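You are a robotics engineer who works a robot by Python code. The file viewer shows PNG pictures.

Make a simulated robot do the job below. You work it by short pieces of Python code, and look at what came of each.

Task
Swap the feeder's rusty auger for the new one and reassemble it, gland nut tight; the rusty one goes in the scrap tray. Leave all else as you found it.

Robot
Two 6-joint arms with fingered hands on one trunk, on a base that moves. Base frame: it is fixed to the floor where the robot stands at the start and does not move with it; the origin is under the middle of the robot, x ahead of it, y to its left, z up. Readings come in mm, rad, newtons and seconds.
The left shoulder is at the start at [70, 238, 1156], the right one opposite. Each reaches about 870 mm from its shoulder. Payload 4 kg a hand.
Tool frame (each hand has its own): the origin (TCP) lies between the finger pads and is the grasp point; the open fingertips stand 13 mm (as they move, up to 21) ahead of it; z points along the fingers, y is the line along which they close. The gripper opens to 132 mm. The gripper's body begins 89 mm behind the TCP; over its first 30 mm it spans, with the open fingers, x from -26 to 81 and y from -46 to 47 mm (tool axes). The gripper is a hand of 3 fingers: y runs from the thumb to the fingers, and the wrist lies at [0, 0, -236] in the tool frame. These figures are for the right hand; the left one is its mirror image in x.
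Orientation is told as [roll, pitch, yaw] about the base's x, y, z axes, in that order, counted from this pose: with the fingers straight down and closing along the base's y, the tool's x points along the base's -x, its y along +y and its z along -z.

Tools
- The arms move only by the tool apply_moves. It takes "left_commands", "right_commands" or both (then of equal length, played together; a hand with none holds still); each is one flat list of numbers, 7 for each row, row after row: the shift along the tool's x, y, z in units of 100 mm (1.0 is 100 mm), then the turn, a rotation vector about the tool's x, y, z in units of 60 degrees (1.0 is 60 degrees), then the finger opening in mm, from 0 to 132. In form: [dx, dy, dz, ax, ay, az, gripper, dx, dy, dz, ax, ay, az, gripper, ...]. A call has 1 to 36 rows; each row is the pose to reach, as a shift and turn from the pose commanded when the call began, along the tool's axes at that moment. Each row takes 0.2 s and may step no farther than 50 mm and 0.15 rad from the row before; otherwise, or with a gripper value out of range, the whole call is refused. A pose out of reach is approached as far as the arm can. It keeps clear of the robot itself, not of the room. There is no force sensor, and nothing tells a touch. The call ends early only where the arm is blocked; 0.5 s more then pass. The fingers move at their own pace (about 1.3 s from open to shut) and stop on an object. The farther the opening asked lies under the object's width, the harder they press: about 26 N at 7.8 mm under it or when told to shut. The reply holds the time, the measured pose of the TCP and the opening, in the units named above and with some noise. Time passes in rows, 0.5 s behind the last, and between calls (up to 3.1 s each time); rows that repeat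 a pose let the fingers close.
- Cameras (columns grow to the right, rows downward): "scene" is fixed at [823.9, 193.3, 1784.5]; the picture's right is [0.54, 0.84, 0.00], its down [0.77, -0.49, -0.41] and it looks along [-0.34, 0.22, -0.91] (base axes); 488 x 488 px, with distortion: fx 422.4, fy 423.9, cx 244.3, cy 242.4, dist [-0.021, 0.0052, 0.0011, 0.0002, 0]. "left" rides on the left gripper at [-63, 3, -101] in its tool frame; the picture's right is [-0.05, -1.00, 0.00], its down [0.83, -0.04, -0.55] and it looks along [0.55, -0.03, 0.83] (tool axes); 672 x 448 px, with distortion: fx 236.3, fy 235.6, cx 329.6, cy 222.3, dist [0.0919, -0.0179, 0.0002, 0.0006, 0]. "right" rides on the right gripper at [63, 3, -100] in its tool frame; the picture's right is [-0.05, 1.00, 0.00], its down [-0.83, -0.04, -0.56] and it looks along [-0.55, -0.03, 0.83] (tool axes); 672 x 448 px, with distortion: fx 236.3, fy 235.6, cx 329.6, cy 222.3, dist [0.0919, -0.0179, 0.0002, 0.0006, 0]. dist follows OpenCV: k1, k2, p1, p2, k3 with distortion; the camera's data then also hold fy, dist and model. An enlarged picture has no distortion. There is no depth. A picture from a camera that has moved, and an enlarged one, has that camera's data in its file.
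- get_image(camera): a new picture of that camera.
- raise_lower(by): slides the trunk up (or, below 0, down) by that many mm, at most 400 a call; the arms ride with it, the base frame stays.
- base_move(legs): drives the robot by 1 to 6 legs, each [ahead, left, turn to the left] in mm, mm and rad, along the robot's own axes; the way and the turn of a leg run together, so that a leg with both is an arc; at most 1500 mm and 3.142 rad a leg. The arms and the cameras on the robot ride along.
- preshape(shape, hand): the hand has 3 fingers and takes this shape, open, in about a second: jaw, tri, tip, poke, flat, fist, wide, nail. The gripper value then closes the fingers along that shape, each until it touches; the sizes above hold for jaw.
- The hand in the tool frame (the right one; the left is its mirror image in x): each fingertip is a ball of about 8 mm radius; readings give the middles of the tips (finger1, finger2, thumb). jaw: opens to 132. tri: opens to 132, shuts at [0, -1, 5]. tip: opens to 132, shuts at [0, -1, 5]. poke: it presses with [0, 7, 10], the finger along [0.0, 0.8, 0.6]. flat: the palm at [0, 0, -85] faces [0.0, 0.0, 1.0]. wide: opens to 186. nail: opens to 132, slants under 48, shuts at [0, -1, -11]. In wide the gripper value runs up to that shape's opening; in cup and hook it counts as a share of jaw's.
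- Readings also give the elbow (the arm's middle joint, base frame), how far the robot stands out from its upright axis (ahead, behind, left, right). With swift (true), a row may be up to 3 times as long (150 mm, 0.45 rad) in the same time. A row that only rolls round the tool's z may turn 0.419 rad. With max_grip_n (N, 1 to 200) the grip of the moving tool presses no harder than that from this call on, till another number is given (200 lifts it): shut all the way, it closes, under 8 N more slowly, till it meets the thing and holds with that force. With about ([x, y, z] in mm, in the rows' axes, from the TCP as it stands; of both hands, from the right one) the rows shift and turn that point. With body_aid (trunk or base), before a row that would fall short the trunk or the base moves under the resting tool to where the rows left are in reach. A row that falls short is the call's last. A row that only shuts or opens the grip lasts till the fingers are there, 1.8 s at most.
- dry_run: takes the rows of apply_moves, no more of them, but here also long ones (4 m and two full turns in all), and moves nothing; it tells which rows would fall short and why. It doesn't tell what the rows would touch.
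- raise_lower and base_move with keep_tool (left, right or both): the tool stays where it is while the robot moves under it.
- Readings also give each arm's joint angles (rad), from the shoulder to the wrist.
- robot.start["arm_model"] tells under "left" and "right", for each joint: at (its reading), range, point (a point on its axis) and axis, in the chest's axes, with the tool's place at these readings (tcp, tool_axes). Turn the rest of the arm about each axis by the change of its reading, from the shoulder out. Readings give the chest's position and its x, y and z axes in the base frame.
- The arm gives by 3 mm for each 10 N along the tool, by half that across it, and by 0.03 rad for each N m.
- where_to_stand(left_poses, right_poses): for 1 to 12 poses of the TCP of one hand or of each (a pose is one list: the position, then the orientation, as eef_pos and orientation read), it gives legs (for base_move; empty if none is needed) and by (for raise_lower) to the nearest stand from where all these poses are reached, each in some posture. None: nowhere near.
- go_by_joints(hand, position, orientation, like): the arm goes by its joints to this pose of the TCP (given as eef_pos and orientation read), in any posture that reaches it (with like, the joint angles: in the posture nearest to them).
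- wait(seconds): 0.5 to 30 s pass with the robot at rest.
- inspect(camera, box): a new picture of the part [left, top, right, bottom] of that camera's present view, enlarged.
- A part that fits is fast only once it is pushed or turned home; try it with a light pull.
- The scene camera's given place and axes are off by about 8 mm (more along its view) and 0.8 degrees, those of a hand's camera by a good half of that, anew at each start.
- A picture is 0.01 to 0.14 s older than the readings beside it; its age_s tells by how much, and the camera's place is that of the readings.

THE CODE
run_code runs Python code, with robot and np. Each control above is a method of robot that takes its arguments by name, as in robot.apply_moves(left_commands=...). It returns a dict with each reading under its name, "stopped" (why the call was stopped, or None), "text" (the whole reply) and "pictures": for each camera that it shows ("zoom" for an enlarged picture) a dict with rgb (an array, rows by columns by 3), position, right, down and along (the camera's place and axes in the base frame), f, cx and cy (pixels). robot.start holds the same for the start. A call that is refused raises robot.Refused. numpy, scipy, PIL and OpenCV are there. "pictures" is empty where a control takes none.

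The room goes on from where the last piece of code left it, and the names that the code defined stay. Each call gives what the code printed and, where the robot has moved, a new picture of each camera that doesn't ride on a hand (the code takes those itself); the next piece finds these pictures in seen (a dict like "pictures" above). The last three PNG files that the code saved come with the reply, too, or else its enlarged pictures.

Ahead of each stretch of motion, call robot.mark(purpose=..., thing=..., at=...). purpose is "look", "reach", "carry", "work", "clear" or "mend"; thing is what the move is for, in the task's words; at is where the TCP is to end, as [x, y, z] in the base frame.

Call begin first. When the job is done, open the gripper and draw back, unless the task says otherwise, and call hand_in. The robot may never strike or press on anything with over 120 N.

Request:
begin()

```text
The code runs in /workdir/runs/start0.
time: 0.0
left_eef_pos: [211.5, 318.1, 1137.9]
left_orientation: [-0.002, 0.002, 0.001]
left_finger_gap: 132.1
left_shape: jaw
left_fingertips: [[-11.9, 74.2, 5.1], [11.6, 74.0, 4.8], [-0.4, -76.3, 4.0]]
left_joint angles: [0.794, 2.185, 0.0, 2.457, -0.618, 1.709, -0.878]
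left_elbow: [-42.4, 501.8, 1307.0]
right_eef_pos: [622.3, 3.1, 1137.6]
right_orientation: [-0.001, 0.002, -0.001]
right_finger_gap: 131.8
right_shape: jaw
right_fingertips: [[11.2, 74.1, 6.4], [-12.5, 74.2, 4.9], [-0.1, -75.2, 4.4]]
right_joint angles: [1.906, -0.384, 0.0, 0.084, 0.134, -1.962, -1.155]
right_elbow: [343.5, -118.2, 1280.4]
trunk travel left (down, up): [-602.0, 338.0]
robot x, y, heading: [5.3, 1.8, -0.006]
stands out: [671.0, 235.0, 582.0, 308.0]
chest position: [2.5, 2.3, 1156.1]
chest axes: [[1.0, 0.0, -0.002], [0.0, 1.0, -0.0014], [0.002, 0.0014, 1.0]]
at 0 s; pictures: scene
```

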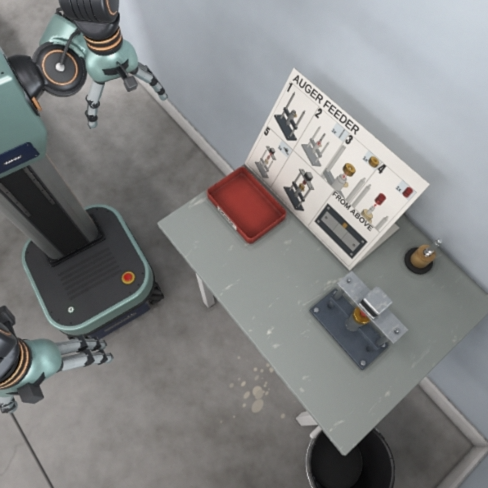

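```python
from PIL import Image
import cv2
print(robot.start.keys())
print(robot.start['arm_model'])
def save(p,name,scale=1):
    im=Image.fromarray(np.asarray(p['rgb']).astype(np.uint8))
    if scale!=1: im=im.resize((int(im.width*scale),int(im.height*scale)),Image.LANCZOS)
    im.save(name)
r=robot.inspect(camera='scene',box=[240,60,440,280]); z1=r['pictures']['zoom']; save(z1,'a.png'); print({k:v for k,v in z1.items() if k!='rgb'}, z1['rgb'].shape)
r=robot.inspect(camera='scene',box=[300,260,420,380]); z2=r['pictures']['zoom']; save(z2,'b.png')
r=robot.inspect(camera='scene',box=[380,215,462,297]); z3=r['pictures']['zoom']; save(z3,'c.png')
print({k:v for k,v in robot.start['pictures']['scene'].items() if k!='rgb'})
```

```text
dict_keys(['stopped', 'text', 'time', 'left_eef_pos', 'left_orientation', 'left_finger_gap', 'left_shape', 'left_fingertips', 'left_joint angles', 'left_elbow', 'right_eef_pos', 'right_orientation', 'right_finger_gap', 'right_shape', 'right_fingertips', 'right_joint angles', 'right_elbow', 'trunk travel left (down, up)', 'robot x, y, heading', 'stands out', 'chest position', 'chest axes', 'pictures', 'arm_model'])
{'left': {'at': [0.79343, 2.18568, 0.0, 2.45725, -0.61767, 1.7078, -0.87773], 'range': [[-1.15192, 2.96706], [-0.40143, 2.56563], [0.0, 0.0], [0.03491, 2.51327], [-2.86234, 2.86234], [-2.00713, 2.00713], [-3.00197, 3.00197]], 'point': [[67.7, 166.3, 0.8], [67.7, 236.1, 0.9], [28.1, 314.6, 39.8], [-43.4, 497.7, 152.1], [41.9, 449.2, 190.2], [205.3, 313.4, 219.7], [205.5, 313.5, 164.7]], 'axis': [[0.0, -1.0, -0.0014], [0.7, -0.001, 0.7141], [0.0, 0.0, 0.0], [0.5833, 0.5776, -0.571], [-0.7617, 0.6332, -0.1376], [0.6389, 0.7693, 0.0032], [-0.0028, -0.0018, 1.0]], 'slides': [False, False, False, False, False, False, False], 'tcp': [206.0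, 313.8, -16.7], 'tool_axes': [[-1.0, 0.0001, -0.0028], [0.0001, 1.0, 0.0018], [0.0028, 0.0018, -1.0]]}, 'right': {'at': [1.9052, -0.38415, 0.0, 0.08395, 0.13352, -1.96227, -1.15454], 'range': [[-1.15192, 2.96706], [-0.40143, 2.56563], [0.0, 0.0], [0.03491, 2.51327], [-2.86234, 2.86234], [-2.00713, 2.00713], [-3.00197, 3.00197]], 'point': [[67.7, -169.5, 0.3], [67.7, -239.3, 0.2], [151.9, -203.3, 29.7], [338.3, -119.3, 126.8], [435.6, -80.7, 138.2], [616.7, -0.7, 220.7], [616.9, -0.6, 165.7]], 'axis': [[0.0, -1.0, -0.0014], [0.3301, 0.0013, -0.9439], [0.0, 0.0, 0.0], [0.3538, -0.9273, 0.1224], [0.8444, 0.3729, 0.3847], [0.4042, -0.9147, -0.0005], [0.0028, 0.0018, -1.0]], 'slides': [False, False, False, False, False, False, False], 'tcp': [617.4, -0.3, -15.6], 'tool_axes': [[-1.0, 0.0001, -0.0028], [0.0001, 1.0, 0.0018], [0.0028, 0.0018, -1.0]]}}
{'position': array([ 823.9,  193.3, 1784.5]), 'right': array([0.5367, 0.8438, 0.    ]), 'down': array([ 0.7711, -0.4905, -0.406 ]), 'along': array([-0.3426,  0.2179, -0.9139]), 'f': 932.7, 'cx': 30.9, 'cy': 405.2, 'age_s': 0.054} (488, 488, 3)
{'position': array([ 823.9,  193.3, 1784.5]), 'right': array([0.5367, 0.8438, 0.    ]), 'down': array([ 0.7711, -0.4905, -0.406 ]), 'along': array([-0.3426,  0.2179, -0.9139]), 'f': 422.4, 'cx': 244.3, 'cy': 242.4, 'fy': 423.9, 'dist': array([-0.021 ,  0.0052,  0.0011,  0.0002,  0.    ]), 'model': 'radial', 'age_s': 0.054}
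at 0 s; pictures: a.png, b.png, c.png
```

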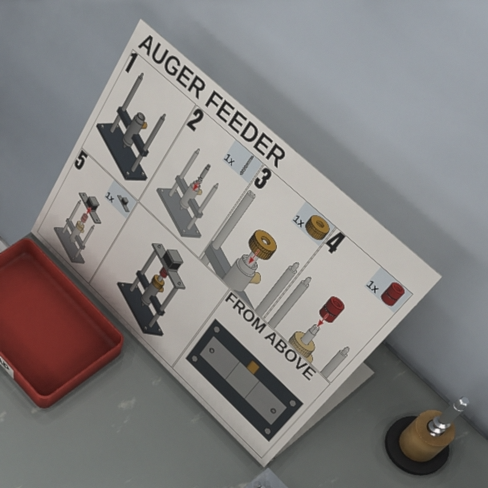

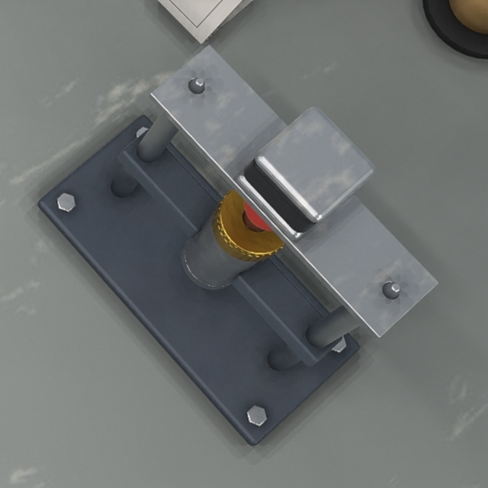

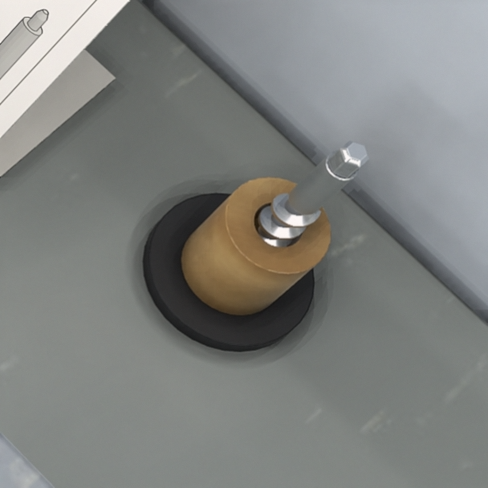

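```python
r=robot.inspect(camera='scene',box=[265,75,347,157]); save(r['pictures']['zoom'],'a.png',2)
r=robot.inspect(camera='scene',box=[320,135,420,235]); save(r['pictures']['zoom'],'b.png',2)
r=robot.inspect(camera='scene',box=[245,125,335,215]); save(r['pictures']['zoom'],'c.png',2)
```

```text
at 0 s; pictures: a.png, b.png, c.png
```

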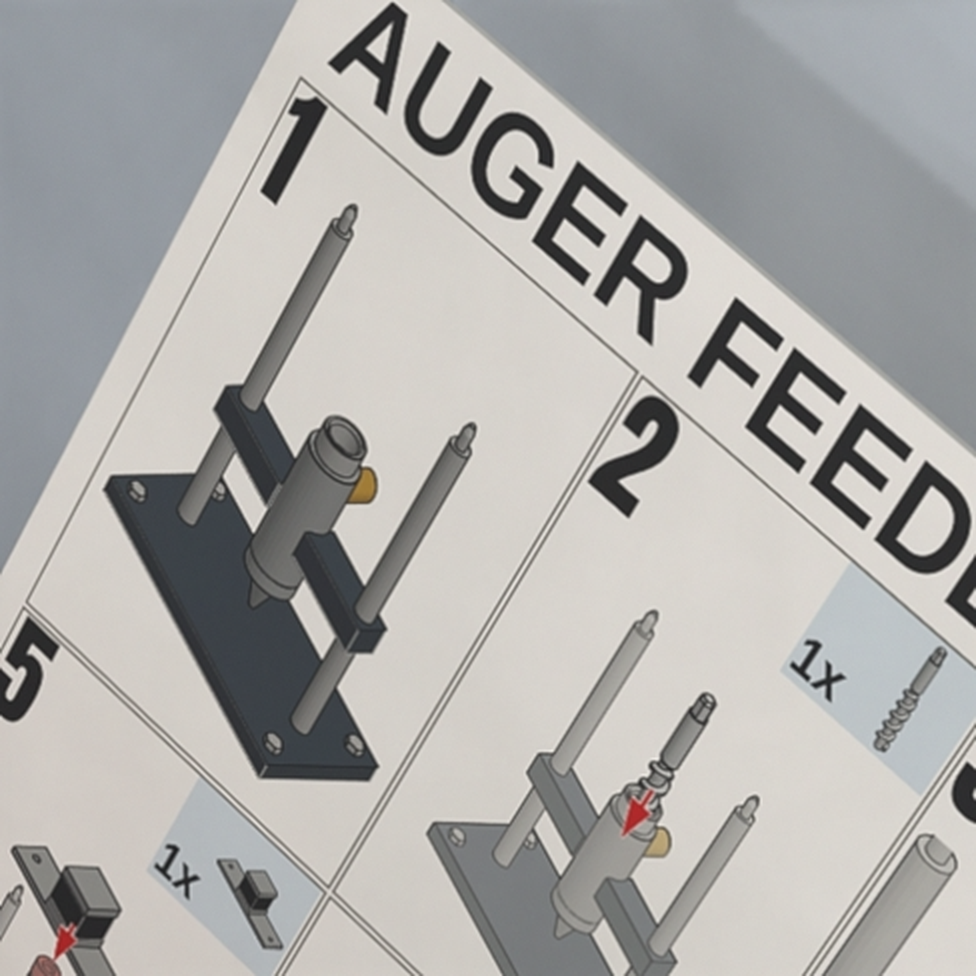

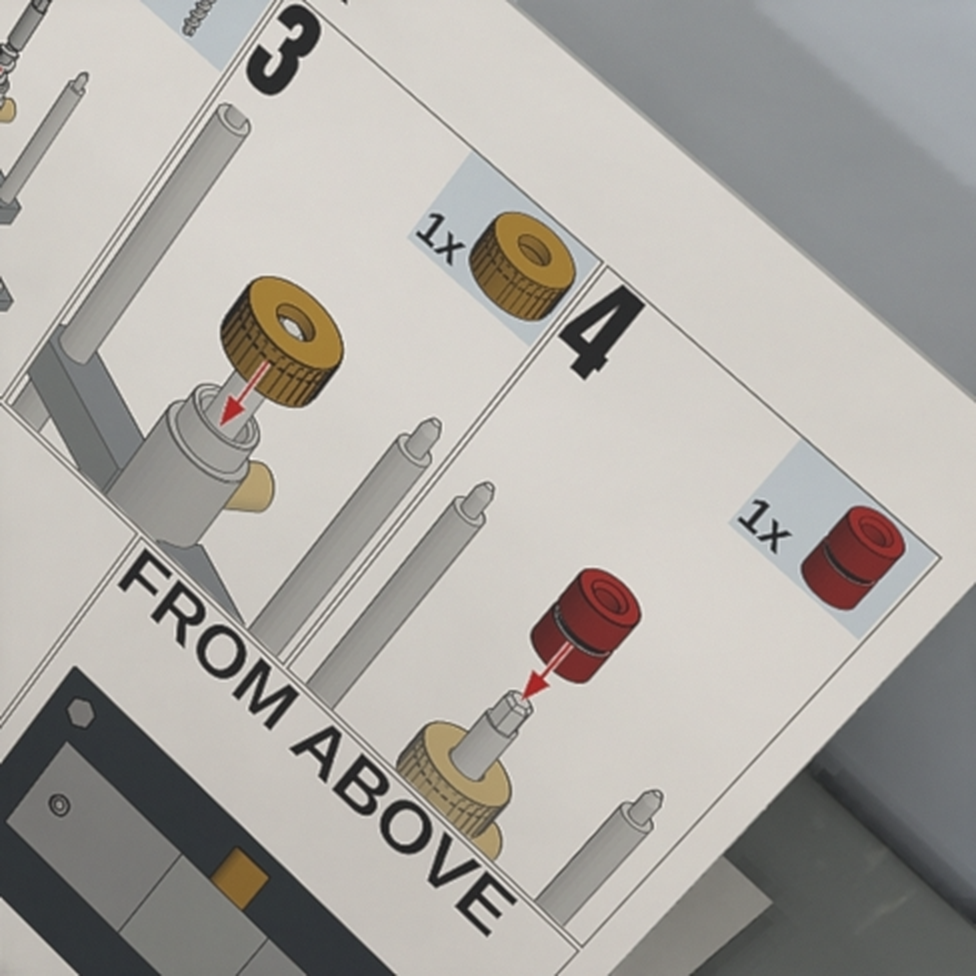

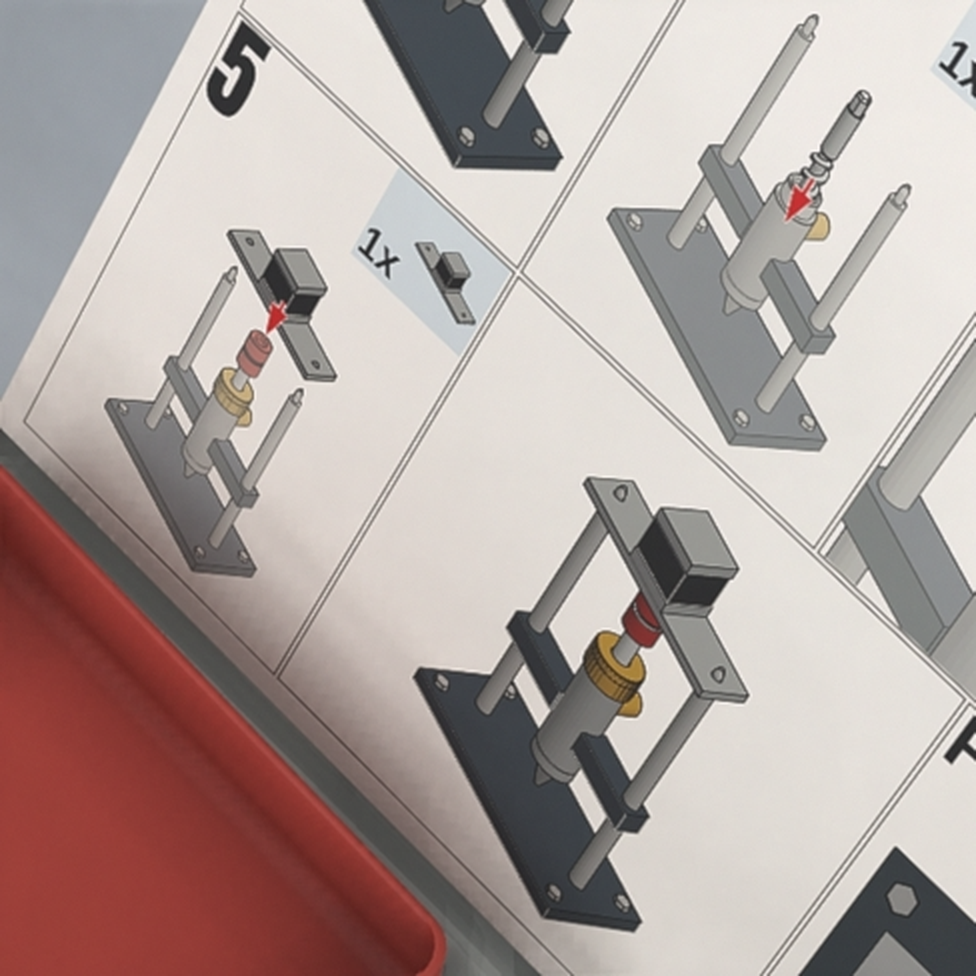

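```python
r=robot.inspect(camera='scene',box=[295,180,395,280]); save(r['pictures']['zoom'],'a.png',2)
r=robot.get_image(camera='left'); L0=r['pictures']['left']; save(L0,'b.png',1.5)
r=robot.get_image(camera='right'); R0=r['pictures']['right']; save(R0,'c.png',1.5)
for p in (L0,R0): print({k:v for k,v in p.items() if k!='rgb'})
```

```text
{'position': array([ 273.4,  321.4, 1236.6]), 'right': array([ 0.0512, -0.9987,  0.001 ]), 'down': array([-0.8308, -0.042 ,  0.555 ]), 'along': array([-0.5542, -0.0292, -0.8318]), 'f': 236.3, 'cx': 329.6, 'cy': 222.3, 'fy': 235.6, 'dist': array([ 0.0919, -0.0179,  0.0002,  0.0006,  0.    ]), 'model': 'radial', 'age_s': 0.051}
{'position': array([ 559.4,    7.2, 1238.8]), 'right': array([ 0.053 ,  0.9986, -0.0022]), 'down': array([ 0.8312, -0.0429,  0.5543]), 'along': array([ 0.5534, -0.0312, -0.8323]), 'f': 236.3, 'cx': 329.6, 'cy': 222.3, 'fy': 235.6, 'dist': array([ 0.0919, -0.0179,  0.0002,  0.0006,  0.    ]), 'model': 'radial', 'age_s': 0.051}
at 0 s; pictures: a.png, b.png, c.png
```

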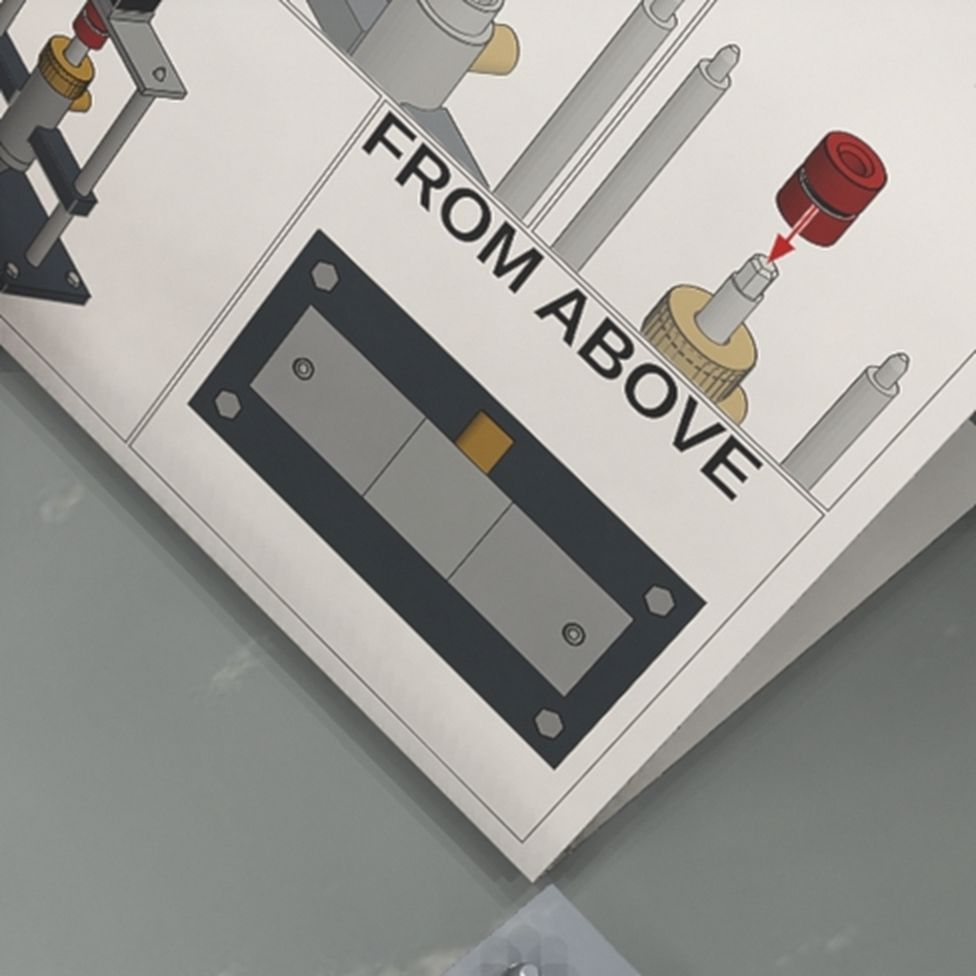

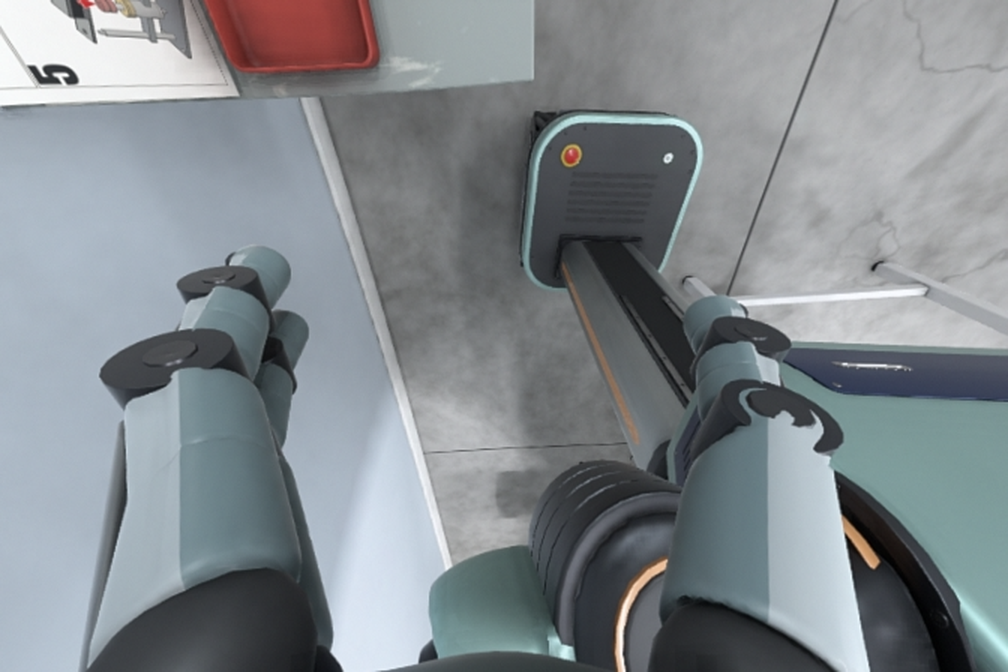

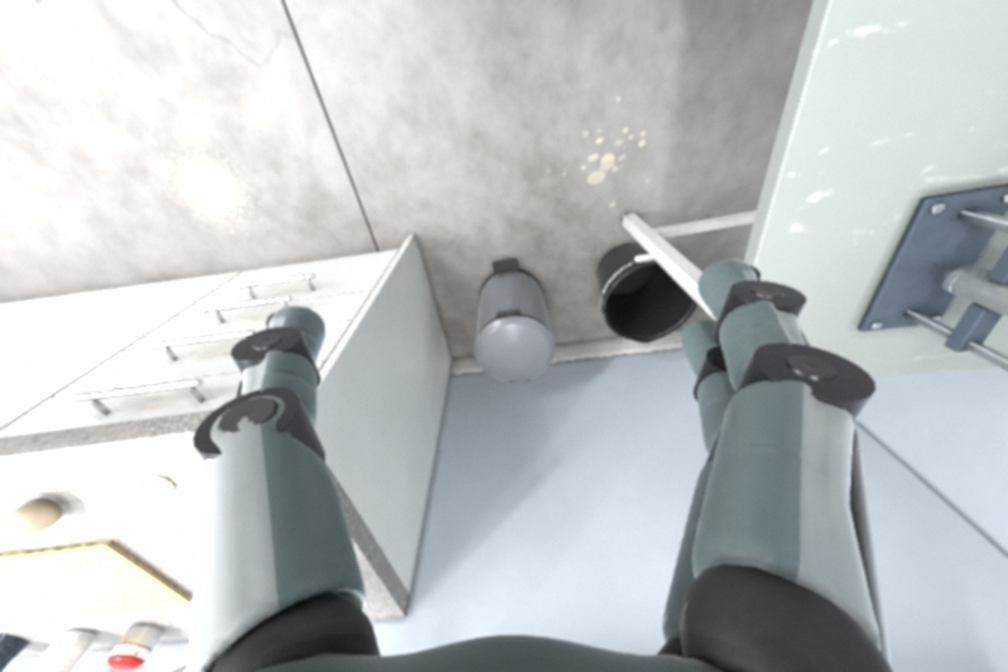

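```python
from scipy.spatial.transform import Rotation as Rot
np.set_printoptions(precision=2,suppress=True,linewidth=160)
def KD(p):
    K=np.array([[p['f'],0,p['cx']],[0,p.get('fy',p['f']),p['cy']],[0,0,1.]])
    D=np.array(p.get('dist',np.zeros(5)),float)
    return K,D
def camR(p):
    M=np.array([p['right'],p['down'],p['along']],float)
    u,s,vt=np.linalg.svd(M); return u@vt
def ray(p,uv):
    K,D=KD(p)
    n=cv2.undistortPointsIter(np.array([[uv]],float),K,D,None,None,(3,100,1e-9))[0,0]
    d=camR(p).T@np.array([n[0],n[1],1.]); return np.array(p['position'],float),d/np.linalg.norm(d)
def proj(p,X):
    K,D=KD(p); X=np.atleast_2d(np.array(X,float))
    Xc=(X-p['position'])@camR(p).T
    return cv2.projectPoints(Xc,np.zeros(3),np.zeros(3),K,D)[0][:,0,:]
def onz(p,uv,z):
    o,d=ray(p,uv); return o+d*(z-o[2])/d[2]
def tri(*obs):
    A=np.zeros((3,3));b=np.zeros(3);rs=[]
    for p,uv in obs:
        o,d=ray(p,uv);M=np.eye(3)-np.outer(d,d);A+=M;b+=M@o;rs.append((o,M))
    X=np.linalg.solve(A,b); return X,[round(float(np.linalg.norm(M@(X-o))),2) for o,M in rs]
S0=robot.start['pictures']['scene']
print('table corner',tri((S0,(157.5,223)),(L0,(533/1.5,80/1.5))))
print('plate corner near',tri((z2,(39,204)),(R0,(921/1.5,197/1.5))))
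print('plate corner far',tri((z2,(253,445)),(R0,(859/1.5,329/1.5))))
print('bolt',tri((z2,(66,202)),(R0,(938/1.5,208/1.5))))
print('bolt',tri((z2,(257,415)),(R0,(876/1.5,326/1.5))))
save(S0,'a.png',2)
r=robot.inspect(camera='right',box=[532,100,672,260]); zr=r['pictures']['zoom']; save(zr,'b.png',1.5)
r=robot.inspect(camera='scene',box=[190,155,300,265]); z4=r['pictures']['zoom']; save(z4,'c.png',1.5)
```

```text
table corner (array([280.29, 275.15, 783.62]), [7.52, 7.52])
plate corner near (array([690.31, 461.11, 808.61]), [2.2, 2.2])
plate corner far (array([862.21, 481.11, 809.8 ]), [0.58, 0.58])
bolt (array([699.49, 471.51, 820.89]), [2.29, 2.29])
bolt (array([851.36, 489.66, 818.92]), [1.6, 1.6])
at 0 s; pictures: a.png, b.png, c.png
```

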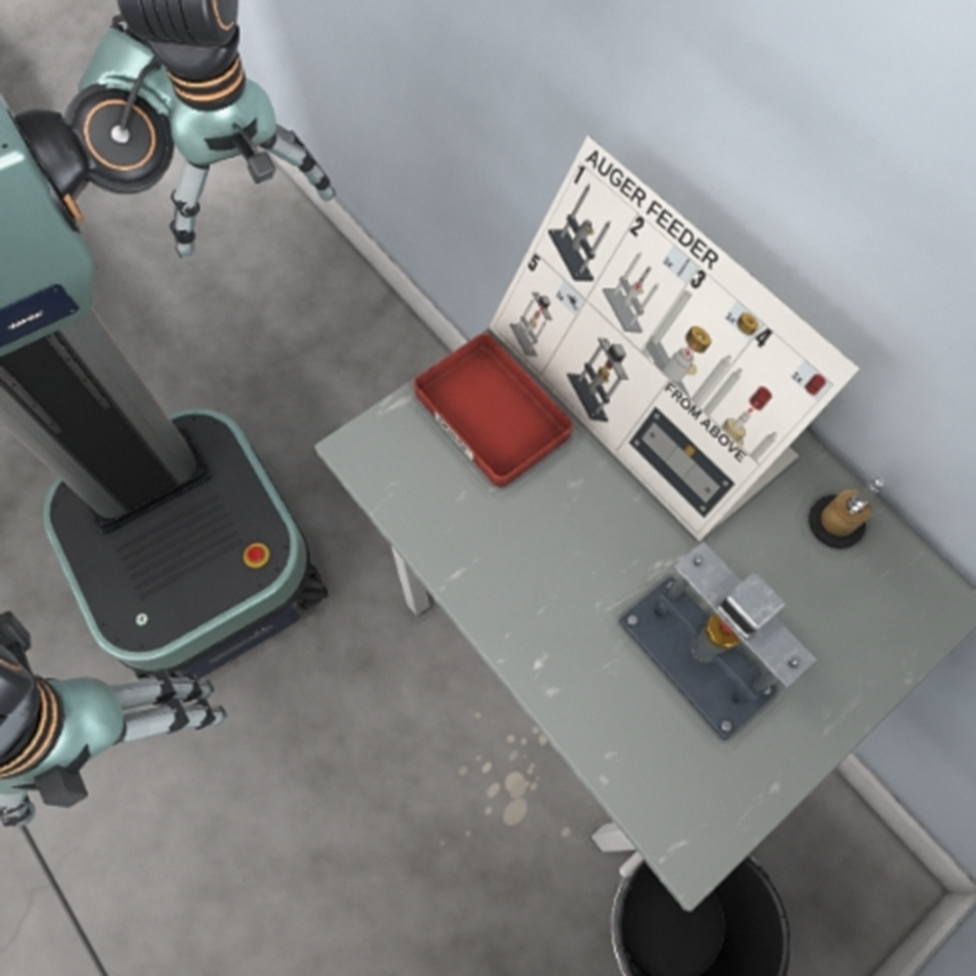

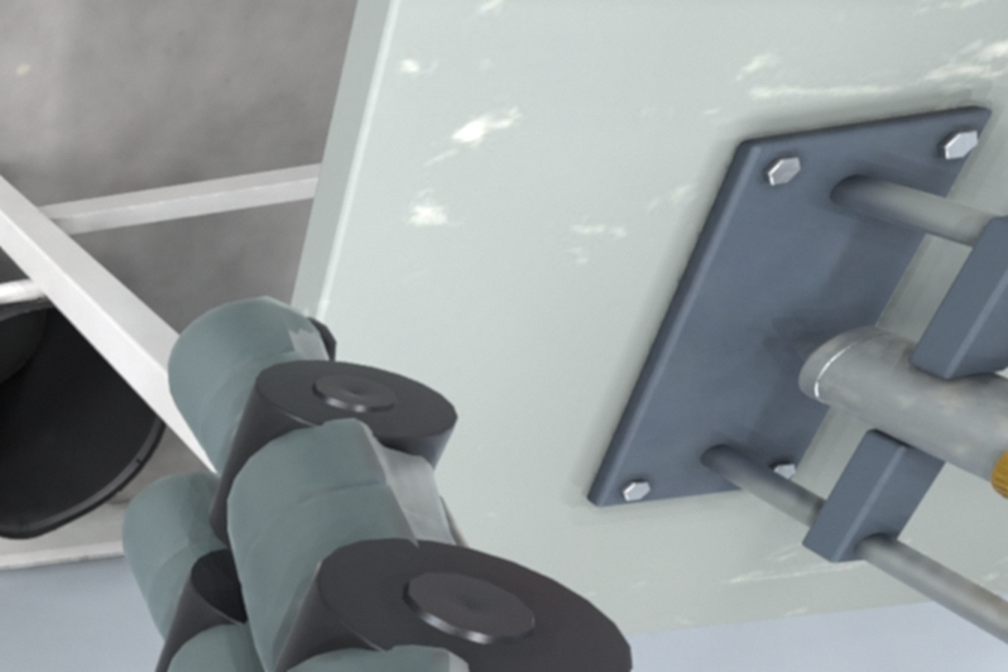

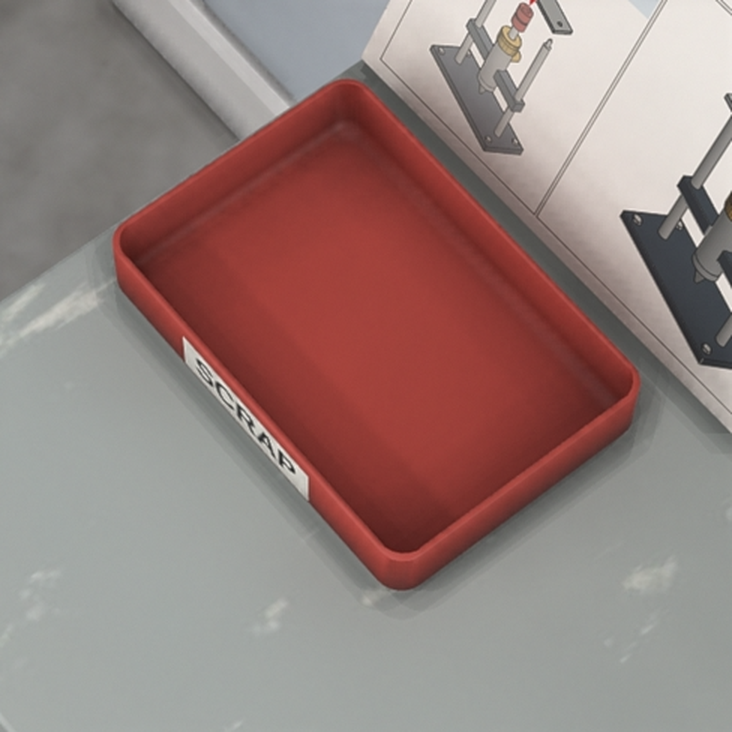

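```python
ZT=800
for n,uv in dict(c1=(316,446),c2=(688,910),c3=(974,620),backedge=(800,432),c4=(974,590),board1=(490,330),board2=(702,540),boardback=(800,452),stand=(836,520)).items():
    print(n,onz(S0,(uv[0]/2,uv[1]/2),ZT))
for uv in [(345,78),(113,235),(400,560),(640,380)]:
    print('tray',onz(z4,(uv[0]/1.5,uv[1]/1.5),830))
for uv in [(39,204),(253,445),(147,116),(361,346)]:
    print('plate',onz(z2,uv,809))
for uv in [(124,185),(282,359)]: print('postbase',onz(z2,uv,809))
for z in (960,980,1000,1020,1040):
    print(z,onz(z2,(197,86),z),onz(z2,(392,290),z),[onz(z2,uv,z)[:2] for uv in [(151,95),(209,44),(437,283),(379,337)]])
print('stand',onz(z3,(229,268),805))
for z in (880,900,920,940,960):print(z,onz(z3,(353,152),z),onz(z3,(278,225),z-60))
for z in (1000,1050,1100): print(z,onz(S0,(587/2,136/2),z),onz(S0,(858/2,369/2),z))
```

```text
c1 [287.55 267.86 800.  ]
c2 [976.21 343.79 800.  ]
c3 [915.57 824.1  800.  ]
backedge [610.61 814.38 800.  ]
c4 [888.89 851.34 800.  ]
board1 [257.96 555.56 800.  ]
board2 [659.89 611.4  800.  ]
boardback [632.88 794.97 800.  ]
stand [729.53 770.45 800.  ]
tray [274.85 534.69 830.  ]
tray [287.92 418.37 830.  ]
tray [466.61 437.64 830.  ]
tray [452.26 556.56 830.  ]
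plate [688.44 462.22 809.  ]
plate [861.8  481.74 809.  ]
plate [679.58 548.22 809.  ]
plate [852.31 567.29 809.  ]
postbase [705.98 511.01 809.  ]
postbase [834.01 525.06 809.  ]
960 [702.88 524.45 960.  ] [835.4  539.54 960.  ] [array([694.16, 501.79]), array([688.28, 543.74]), array([844.5 , 560.17]), array([849.27, 519.44])]
980 [705.82 516.42 980.  ] [835.12 531.14 980.  ] [array([697.31, 494.31]), array([691.57, 535.24]), array([844.  , 551.27]), array([848.65, 511.53])]
1000 [ 708.76  508.38 1000.  ] [ 834.85  522.74 1000.  ] [array([700.45, 486.82]), array([694.86, 526.74]), array([843.5 , 542.37]), array([848.04, 503.62])]
1020 [ 711.69  500.35 1020.  ] [ 834.57  514.34 1020.  ] [array([703.6 , 479.34]), array([698.15, 518.24]), array([843.  , 533.47]), array([847.42, 495.71])]
1040 [ 714.63  492.32 1040.  ] [ 834.29  505.94 1040.  ] [array([706.75, 471.86]), array([701.43, 509.74]), array([842.5 , 524.57]), array([846.81, 487.8 ])]
stand [731.01 768.75 805.  ]
880 [727.2  800.17 880.  ] [728.85 790.46 820.  ]
900 [729.34 786.75 900.  ] [730.83 778.08 840.  ]
920 [731.48 773.33 920.  ] [732.8  765.69 860.  ]
940 [733.62 759.91 940.  ] [734.77 753.31 880.  ]
960 [735.76 746.49 960.  ] [736.74 740.93 900.  ]
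1000 [ 194.34  739.52 1000.  ] [ 629.29  792.88 1000.  ]
1050 [ 234.46  704.71 1050.  ] [ 641.69  754.66 1050.  ]
1100 [ 274.59  669.9  1100.  ] [ 654.1   716.45 1100.  ]
at 0 s; pictures: none, as the robot has not moved
```

```python
for n,uv in dict(cabcorner=(413,235),cab2=(380,252),cabwall=(452,368),pedal=(506,262),binL=(480,285),binR=(540,285),wall=(650,345),foot=(628,214),bucket=(620,246)).items():
    print(n,onz(R0,(uv[0]/1.5,uv[1]/1.5),0))
for z in (850,900): print('counter',z,[onz(R0,(uv[0]/1.5,uv[1]/1.5),z) for uv in [(0,455),(190,430),(405,615)]])
for n,uv in dict(leg1=(420,612),leg2=(600,840),leg3=(625,872),b1=(45,530),b2=(135,668),b3=(305,560),b4=(205,412),corner=(972,890)).items():
    print(n,onz(S0,(uv[0]/2,uv[1]/2),0),onz(S0,(uv[0]/2,uv[1]/2),250))
for n,uv in dict(leg=(688,280),leg2=(878,266)).items(): print(n,onz(L0,(uv[0]/1.5,uv[1]/1.5),0))
r=robot.inspect(camera='right',box=[290,90,520,260]); save(r['pictures']['zoom'],'a.png',1.5)
r=robot.inspect(camera='scene',box=[270,380,410,488]); save(r['pictures']['zoom'],'b.png',1.5)
r=robot.inspect(camera='scene',box=[10,190,240,380]); save(r['pictures']['zoom'],'c.png',1.5)
```

```text
cabcorner [ 952.38 -302.68    0.  ]
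cab2 [1008.8  -432.12    0.  ]
cabwall [1559.68 -238.99    0.  ]
pedal [1068.17   20.28    0.  ]
binL [1156.25  -82.62    0.  ]
binR [1168.51  147.24    0.  ]
wall [1475.38  612.28    0.  ]
foot [922.52 435.21   0.  ]
bucket [1032.23  426.03    0.  ]
counter 850 [array([1000.53, -767.14,  850.  ]), array([ 969.62, -476.14,  850.  ]), array([1665.06, -279.66,  850.  ])]
counter 900 [array([ 943.8 , -667.56,  900.  ]), array([ 916.87, -413.98,  900.  ]), array([1522.87, -242.77,  900.  ])]
leg1 [328.76 331.98  -0.  ] [398.12 312.55 250.  ]
leg2 [909.83 396.47   0.  ] [897.79 368.01 250.  ]
leg3 [982.26 404.04   0.  ] [960.07 374.52 250.  ]
b1 [-291.83 -290.93    0.  ] [-135.53 -223.09  250.  ]
b2 [ 109.56 -239.68    0.  ] [ 209.63 -179.02  250.  ]
b3 [ 89.49 176.01   0.  ] [192.38 178.43 250.  ]
b4 [-373.62  144.82    0.  ] [-205.85  151.62  250.  ]
corner [1368.54  947.26    0.  ] [1292.24  841.63  250.  ]
leg [-274.56 -428.94    0.  ]
leg2 [ -199.67 -1041.83     0.  ]
at 0 s; pictures: a.png, b.png, c.png
```

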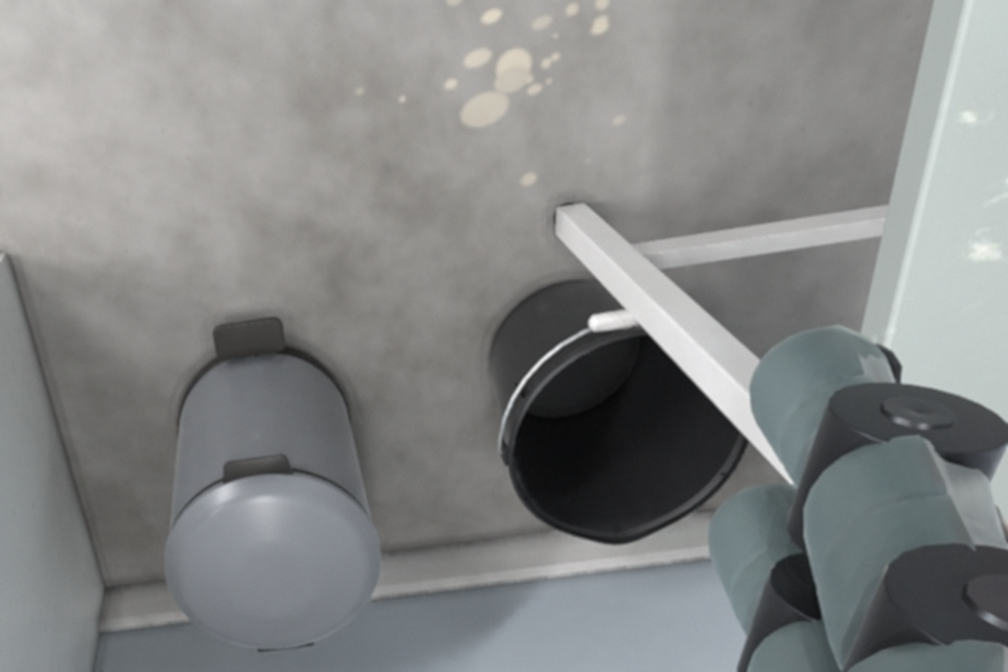

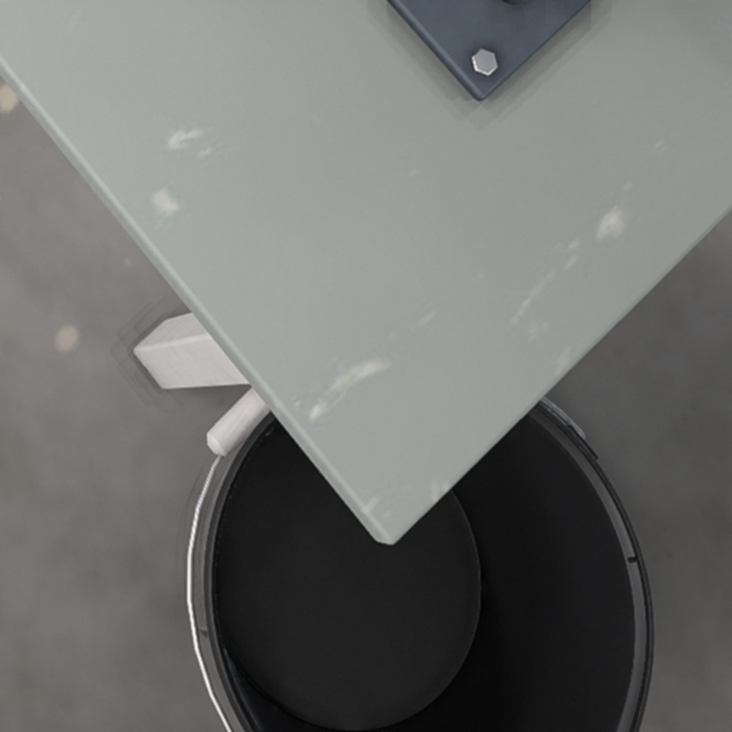

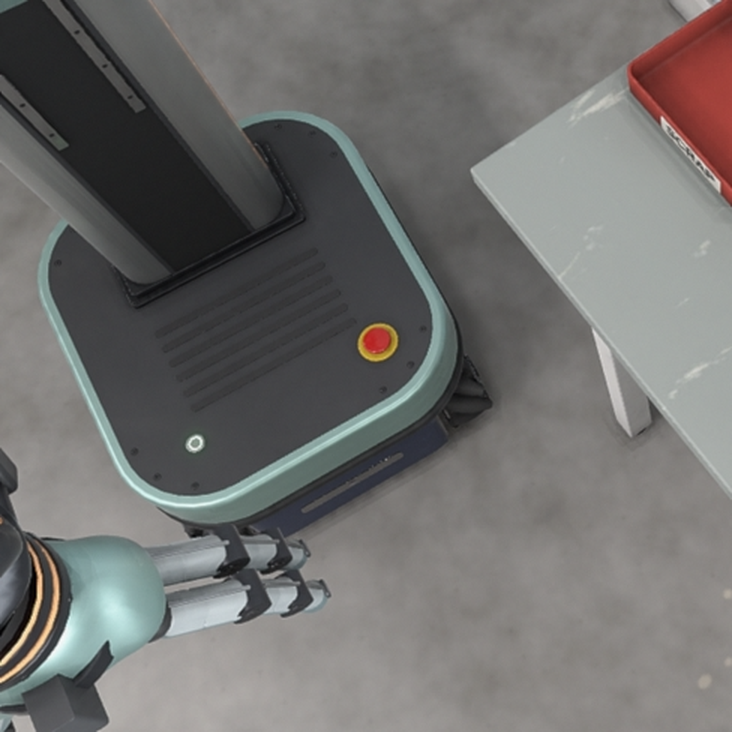

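```python
from scipy.optimize import least_squares
AM=robot.start['arm_model']
JI=[0,1,3,4,5,6]
def fk(hand,q,full=False):
    m=AM[hand]; R=np.eye(3); t=np.zeros(3); pts=[]
    for i in range(7):
        p=np.array(m['point'][i]); pts.append(R@p+t)
        if i==2: continue
        a=np.array(m['axis'][i]); a=a/np.linalg.norm(a)
        Ri=Rot.from_rotvec(a*(q[i]-m['at'][i])).as_matrix()
        t=t+R@(p-Ri@p); R=R@Ri
    T=np.array(m['tool_axes']).T
    u,s,vt=np.linalg.svd(T);T=u@vt
    out=(R@np.array(m['tcp'])+t,R@T)
    return out+(np.array(pts),) if full else out
R_0=np.diag([-1.,1,-1])
def ori2R(o): return Rot.from_euler('xyz',o).as_matrix()@R_0
def R2ori(R): return Rot.from_matrix(R@R_0.T).as_euler('xyz')
def Rz(a): return Rot.from_rotvec([0,0,a]).as_matrix()
def Rx(a): return Rot.from_rotvec([a,0,0]).as_matrix()
def Ry(a): return Rot.from_rotvec([0,a,0]).as_matrix()
def ik(hand,p,R,q0):
    rg=np.array(AM[hand]['range'])[JI]
    def f(x):
        q=np.zeros(7);q[JI]=x;P,Q=fk(hand,q)
        return np.r_[P-p,200*Rot.from_matrix(Q@R.T).as_rotvec()]
    x0=np.clip(np.array(q0)[JI],rg[:,0]+1e-4,rg[:,1]-1e-4)
    s=least_squares(f,x0,bounds=(rg[:,0],rg[:,1]),max_nfev=60)
    q=np.zeros(7);q[JI]=s.x;return q,np.linalg.norm(s.fun)
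def ikall(hand,p,R,n=14):
    rg=np.array(AM[hand]['range']);rs=np.random.RandomState(0);out=[]
    for k in range(n):
        q,e=ik(hand,p,R,rg[:,0]+rs.rand(7)*(rg[:,1]-rg[:,0]))
        if e<0.5 and not any(np.abs(q-o).max()<0.05 for o in out): out.append(q)
    return out
# table frame -> chest frame ; robot faces +v
def t2c(P,ub,vb,zc): return np.array([P[1]-vb,-(P[0]-ub),P[2]-zc])
ub,vb=-166,-375
for zc in (1156,1300):
  print('zc',zc)
  for name,h,P,R in [('nut','right',(0,0,915),R_0),('high','right',(0,0,1080),R_0),('new','right',(-11,256,915),R_0),('newup','right',(-11,256,1040),R_0),('tray','right',(-380,14,815),R_0),
      ('side','right',(0,0,945),Ry(-np.pi/2)@R_0),('bridge','left',(0,0,1015),Rz(np.pi)@R_0),('bridgeup','left',(0,0,1070),Rz(np.pi)@R_0)]:
    for q in ikall(h,t2c(P,ub,vb,zc),R):
        e=fk(h,q,True)[2][3]; print(name,h,q,'elbow u,v,z',np.array([ub-e[1],vb+e[0],zc+e[2]]).round())
```

```text
zc 1156
zc 1300
new right [ 0.82 -0.16  0.    0.99 -0.12 -1.81 -1.48] elbow u,v,z [  21.  -56. 1106.]
side right [-0.88 -0.4   0.    2.1  -0.8   0.43 -1.09] elbow u,v,z [ -51. -515. 1088.]
side right [-0.88 -0.4   0.    2.1   2.34 -0.43  2.06] elbow u,v,z [ -51. -515. 1088.]
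at 0 s; pictures: none, as the robot has not moved
```

```python
for h in ('left','right'):
    P,Q,pts=fk(h,[0,0,0,0,0,0,0],True);print(h,P,'\n',Q,'\n',pts)
    m=AM[h]
    for q in ([0,0,0,1.57,0,0,0],[1.57,0,0,0,0,0,0],[0,1.57,0,0,0,0,0],[0,1.57,0,1.57,0,0,0]):
        P,Q,pts=fk(h,q,True);print(q,'elbow',pts[3],'wrist',pts[5],'toolz',Q[:,2])
```

```text
left [  69.44  237.29 -871.46] 
 [[ 0.  1.  0.]
 [ 1. -0.  0.]
 [ 0.  0. -1.]] 
 [[  67.7   166.3     0.8 ]
 [  67.7   236.1     0.9 ]
 [  67.87  236.2   -95.24]
 [  98.26  236.57 -319.58]
 [  68.56  236.72 -420.56]
 [  69.01  236.99 -635.06]
 [  69.09  237.04 -690.06]]
[0, 0, 0, 1.57, 0, 0, 0] elbow [  98.26  236.57 -319.58] wrist [ 413.73  236.6  -349.08] toolz [ 1. -0.  0.]
[1.57, 0, 0, 0, 0, 0, 0] elbow [388.2  236.08  31.21] wrist [703.66 236.1    1.71] toolz [ 1. -0.  0.]
[0, 1.57, 0, 0, 0, 0, 0] elbow [ 97.64 556.63   1.18] wrist [ 67.78 872.06   1.28] toolz [0. 1. 0.]
[0, 1.57, 0, 1.57, 0, 0, 0] elbow [ 97.64 556.63   1.18] wrist [413.05 586.75   1.79] toolz [1. 0. 0.]
right [  69.5  -238.04 -872.07] 
 [[-0.  1.  0.]
 [ 1.  0.  0.]
 [ 0.  0. -1.]] 
 [[  67.7  -169.5     0.3 ]
 [  67.7  -239.3     0.2 ]
 [  67.9  -239.18  -96.  ]
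 [  98.36 -238.8  -320.28]
 [  68.59 -238.68 -421.28]
 [  69.02 -238.37 -635.76]
 [  69.17 -238.31 -690.77]]
[0, 0, 0, 1.57, 0, 0, 0] elbow [  98.36 -238.8  -320.28] wrist [ 413.82 -238.78 -349.88] toolz [ 1. -0.  0.]
[1.57, 0, 0, 0, 0, 0, 0] elbow [ 388.21 -239.29   30.61] wrist [ 703.67 -239.26    1.02] toolz [1. 0. 0.]
[0, 1.57, 0, 0, 0, 0, 0] elbow [  97.72 -559.85   -0.49] wrist [  67.75 -875.27   -1.24] toolz [-0. -1. -0.]
[0, 1.57, 0, 1.57, 0, 0, 0] elbow [  97.72 -559.85   -0.49] wrist [ 413.12 -590.07    0.11] toolz [ 1. -0.  0.]
at 0 s; pictures: none, as the robot has not moved
```

```python
def wristsol(rel):
    # rel: wrist from shoulder (ahead,out,up); returns list of (j1,j2,j4,j6abs,elbow)
    a=np.array([30.6,-320.5]); b=np.array([-29.3,-315.5])
    d=np.linalg.norm(rel); la,lb=np.linalg.norm(a),np.linalg.norm(b)
    c=(d*d-la*la-lb*lb)/(2*la*lb)
    if abs(c)>1: return []
    j4=np.arccos(c)+np.arctan2(30.6,320.5)+np.arctan2(29.3,315.5)
    rot=lambda v,t: np.array([v[0]*np.cos(t)-v[1]*np.sin(t),v[0]*np.sin(t)+v[1]*np.cos(t)])
    w=a+rot(b,j4); fa=rot(np.array([0,-1.]),j4)
    L=-w[1]; out=[]
    if abs(rel[1]/L)>1: return []
    s=np.arcsin(rel[1]/L)
    for j2 in (s,np.pi-s):
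        v=np.array([w[0],-L*np.cos(j2)])
        j1=(np.arctan2(rel[2],rel[0])-np.arctan2(v[1],v[0])+2)%(2*np.pi)-2
        f=rot(np.array([fa[0],fa[1]*np.cos(j2)]),j1)
        j6=np.arccos(-f[1])
        m=min(j1+1.15,2.967-j1,j2+0.401,2.565-j2,j4-0.45,2.513-j4,2.007-j6)
        out.append((m,j1,j2,j4,j6))
    return out
def relw(P,ub,vb,psi,zc,side=1,tz=(0,0,-1)):
    ah=np.array([np.sin(psi),np.cos(psi)]);lf=np.array([-np.cos(psi),np.sin(psi)])
    W=np.array(P,float)-236*np.array(tz)
    d=W[:2]-[ub,vb]
    return np.array([d@ah-68,side*(d@lf)-237,W[2]-zc])
def marg(P,*a,br=0,**k):
    s=wristsol(relw(P,*a,**k)); return s[br][0] if s else -1
keys=[(0,0,905),(0,0,1075),(-11,256,905),(-11,256,1040),(-170,-60,810),(-380,14,815),(-380,14,950)]
for br in (0,1):
  res=[]
  for ub in range(-450,1,25):
    for vb in range(-525,-324,25):
        for psi in np.radians(range(0,100,10)):
            for zc in range(1050,1491,40):
                m=1
                for P in keys:
                    m=min(m,marg(P,ub,vb,psi,zc,br=br))
                    if m<-0.1:break
                res.append((round(m,3),ub,vb,round(np.degrees(psi)),zc))
  res.sort(reverse=True);print(br,res[:25])
```

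```text
0 [(np.float64(0.002), -325, -350, 60, 1490), (np.float64(-0.009), -400, -325, 70, 1490), (np.float64(-0.02), -300, -350, 60, 1490), (np.float64(-0.036), -375, -325, 70, 1490), (np.float64(-0.039), -425, -350, 80, 1490), (np.float64(-0.044), -300, -375, 60, 1490), (np.float64(-0.045), -375, -350, 70, 1490), (np.float64(-0.051), -425, -325, 80, 1490), (np.float64(-0.057), -350, -325, 60, 1490), (np.float64(-0.058), -250, -375, 50, 1490), (np.float64(-0.06), -350, -325, 70, 1490), (np.float64(-0.061), -325, -325, 60, 1490), (np.float64(-0.062), -300, -325, 60, 1490), (np.float64(-0.071), -350, -350, 70, 1490), (np.float64(-0.075), -225, -375, 50, 1490), (np.float64(-0.075), -400, -325, 80, 1490), (np.float64(-0.078), -350, -350, 60, 1450), (np.float64(-0.082), -375, -325, 60, 1450), (np.float64(-0.085), -425, -325, 70, 1450), (np.float64(-0.09), -350, -375, 70, 1490), (np.float64(-0.092), -275, -325, 60, 1490), (np.float64(-0.092), -350, -325, 60, 1450), (np.float64(-0.096), -450, -325, 80, 1490), (np.float64(-0.097), -400, -325, 60, 1410), (np.float64(-0.1), -25, -375, 40, 1490)]
1 [(np.float64(-0.1), 0, -525, 40, 1330), (np.float64(-0.1), -400, -350, 90, 1370), (np.float64(-0.101), -25, -375, 50, 1250), (np.float64(-0.101), -50, -475, 50, 1330), (np.float64(-0.101), -75, -475, 50, 1130), (np.float64(-0.101), -175, -325, 90, 1370), (np.float64(-0.101), -250, -425, 70, 1170), (np.float64(-0.101), -300, -400, 90, 1410), (np.float64(-0.101), -350, -400, 80, 1290), (np.float64(-0.101), -425, -500, 90, 1210), (np.float64(-0.102), -25, -400, 50, 1250), (np.float64(-0.102), -100, -450, 70, 1410), (np.float64(-0.102), -175, -425, 80, 1410), (np.float64(-0.102), -350, -325, 90, 1370), (np.float64(-0.102), -425, -350, 90, 1330), (np.float64(-0.102), -425, -525, 80, 1050), (np.float64(-0.103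), -25, -525, 40, 1170), (np.float64(-0.103), -150, -475, 60, 1330), (np.float64(-0.103), -225, -325, 80, 1250), (np.float64(-0.103), -250, -475, 70, 1050), (np.float64(-0.103), -300, -500, 70, 1330), (np.float64(-0.103), -375, -450, 80, 1370), (np.float64(-0.103), -400, -325, 90, 1290), (np.float64(-0.103), -400, -425, 80, 1090), (np.float64(-0.103), -425, -325, 90, 1210)]
at 0 s; pictures: none, as the robot has not moved
```

```python
ph=[[(0,0,905),(0,0,1065)],[(-11,256,905),(-11,256,1030)],[(-380,14,830)]]
for br in (0,1):
  res=[]
  for ub in range(-500,1,25):
    for vb in range(-525,-324,25):
        for psi in np.radians(range(0,100,10)):
            ms=[];zs=[]
            for keys in ph:
                c=[(min(marg(P,ub,vb,psi,zc,br=br) for P in keys),zc) for zc in range(1000,1481,40)]
                m,z=max(c);ms.append(round(float(m),2));zs.append(z)
                if m<-0.05:break
            res.append((min(ms),ub,vb,round(np.degrees(psi)),ms,zs))
  res.sort(reverse=True);print(br)
  for x in res[:18]:print(x)
```

```text
0
(0.28, 0, -500, 50, [0.32, 0.28, 0.29], [1480, 1440, 1480])
(0.23, 0, -525, 50, [0.39, 0.23, 0.39], [1480, 1400, 1480])
(0.23, -25, -500, 50, [0.3, 0.23, 0.29], [1480, 1440, 1480])
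(0.21, 0, -475, 50, [0.24, 0.32, 0.21], [1480, 1440, 1480])
(0.21, -25, -475, 50, [0.26, 0.29, 0.21], [1480, 1440, 1480])
(0.19, -100, -525, 60, [0.43, 0.24, 0.19], [1480, 1400, 1480])
(0.18, -75, -525, 60, [0.39, 0.31, 0.18], [1480, 1400, 1480])
(0.18, -125, -525, 60, [0.3, 0.18, 0.21], [1360, 1360, 1480])
(0.17, -25, -525, 50, [0.33, 0.17, 0.38], [1440, 1400, 1480])
(0.16, -150, -525, 60, [0.16, 0.18, 0.24], [1480, 1360, 1480])
(0.16, -450, -425, 90, [0.16, 0.24, 0.16], [1480, 1360, 1480])
(0.16, -450, -450, 90, [0.2, 0.17, 0.16], [1480, 1320, 1480])
(0.15, -50, -500, 50, [0.15, 0.2, 0.3], [1480, 1400, 1480])
(0.15, -50, -525, 50, [0.17, 0.15, 0.39], [1480, 1360, 1480])
(0.15, -125, -500, 60, [0.25, 0.25, 0.15], [1360, 1400, 1480])
(0.14, 0, -450, 50, [0.18, 0.4, 0.14], [1480, 1480, 1480])
(0.14, -25, -450, 50, [0.21, 0.36, 0.14], [1480, 1480, 1480])
(0.14, -250, -500, 70, [0.14, 0.2, 0.14], [1480, 1360, 1480])
1
(-0.05, 0, -475, 40, [-0.05], [1240])
(-0.05, -250, -425, 70, [-0.05], [1240])
(-0.05, -475, -375, 90, [-0.05], [1240])
(-0.06, -25, -450, 50, [-0.06], [1040])
(-0.06, -75, -450, 50, [-0.06], [1240])
(-0.06, -100, -400, 60, [-0.06], [1240])
(-0.06, -200, -375, 70, [-0.06], [1240])
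(-0.06, -250, -400, 80, [-0.06], [1000])
(-0.06, -300, -325, 90, [-0.06], [1040])
(-0.06, -325, -525, 70, [-0.06], [1240])
(-0.06, -400, -500, 80, [0.07, -0.06], [1240, 1160])
(-0.06, -425, -475, 80, [-0.06], [1240])
(-0.07, -225, -350, 80, [-0.07], [1240])
(-0.07, -275, -450, 70, [-0.07], [1240])
(-0.07, -325, -375, 80, [-0.07], [1240])
(-0.08, -75, -425, 60, [-0.08], [1000])
(-0.08, -100, -500, 50, [-0.08], [1240])
(-0.08, -150, -425, 60, [-0.08], [1240])
at 0 s; pictures: none, as the robot has not moved
```

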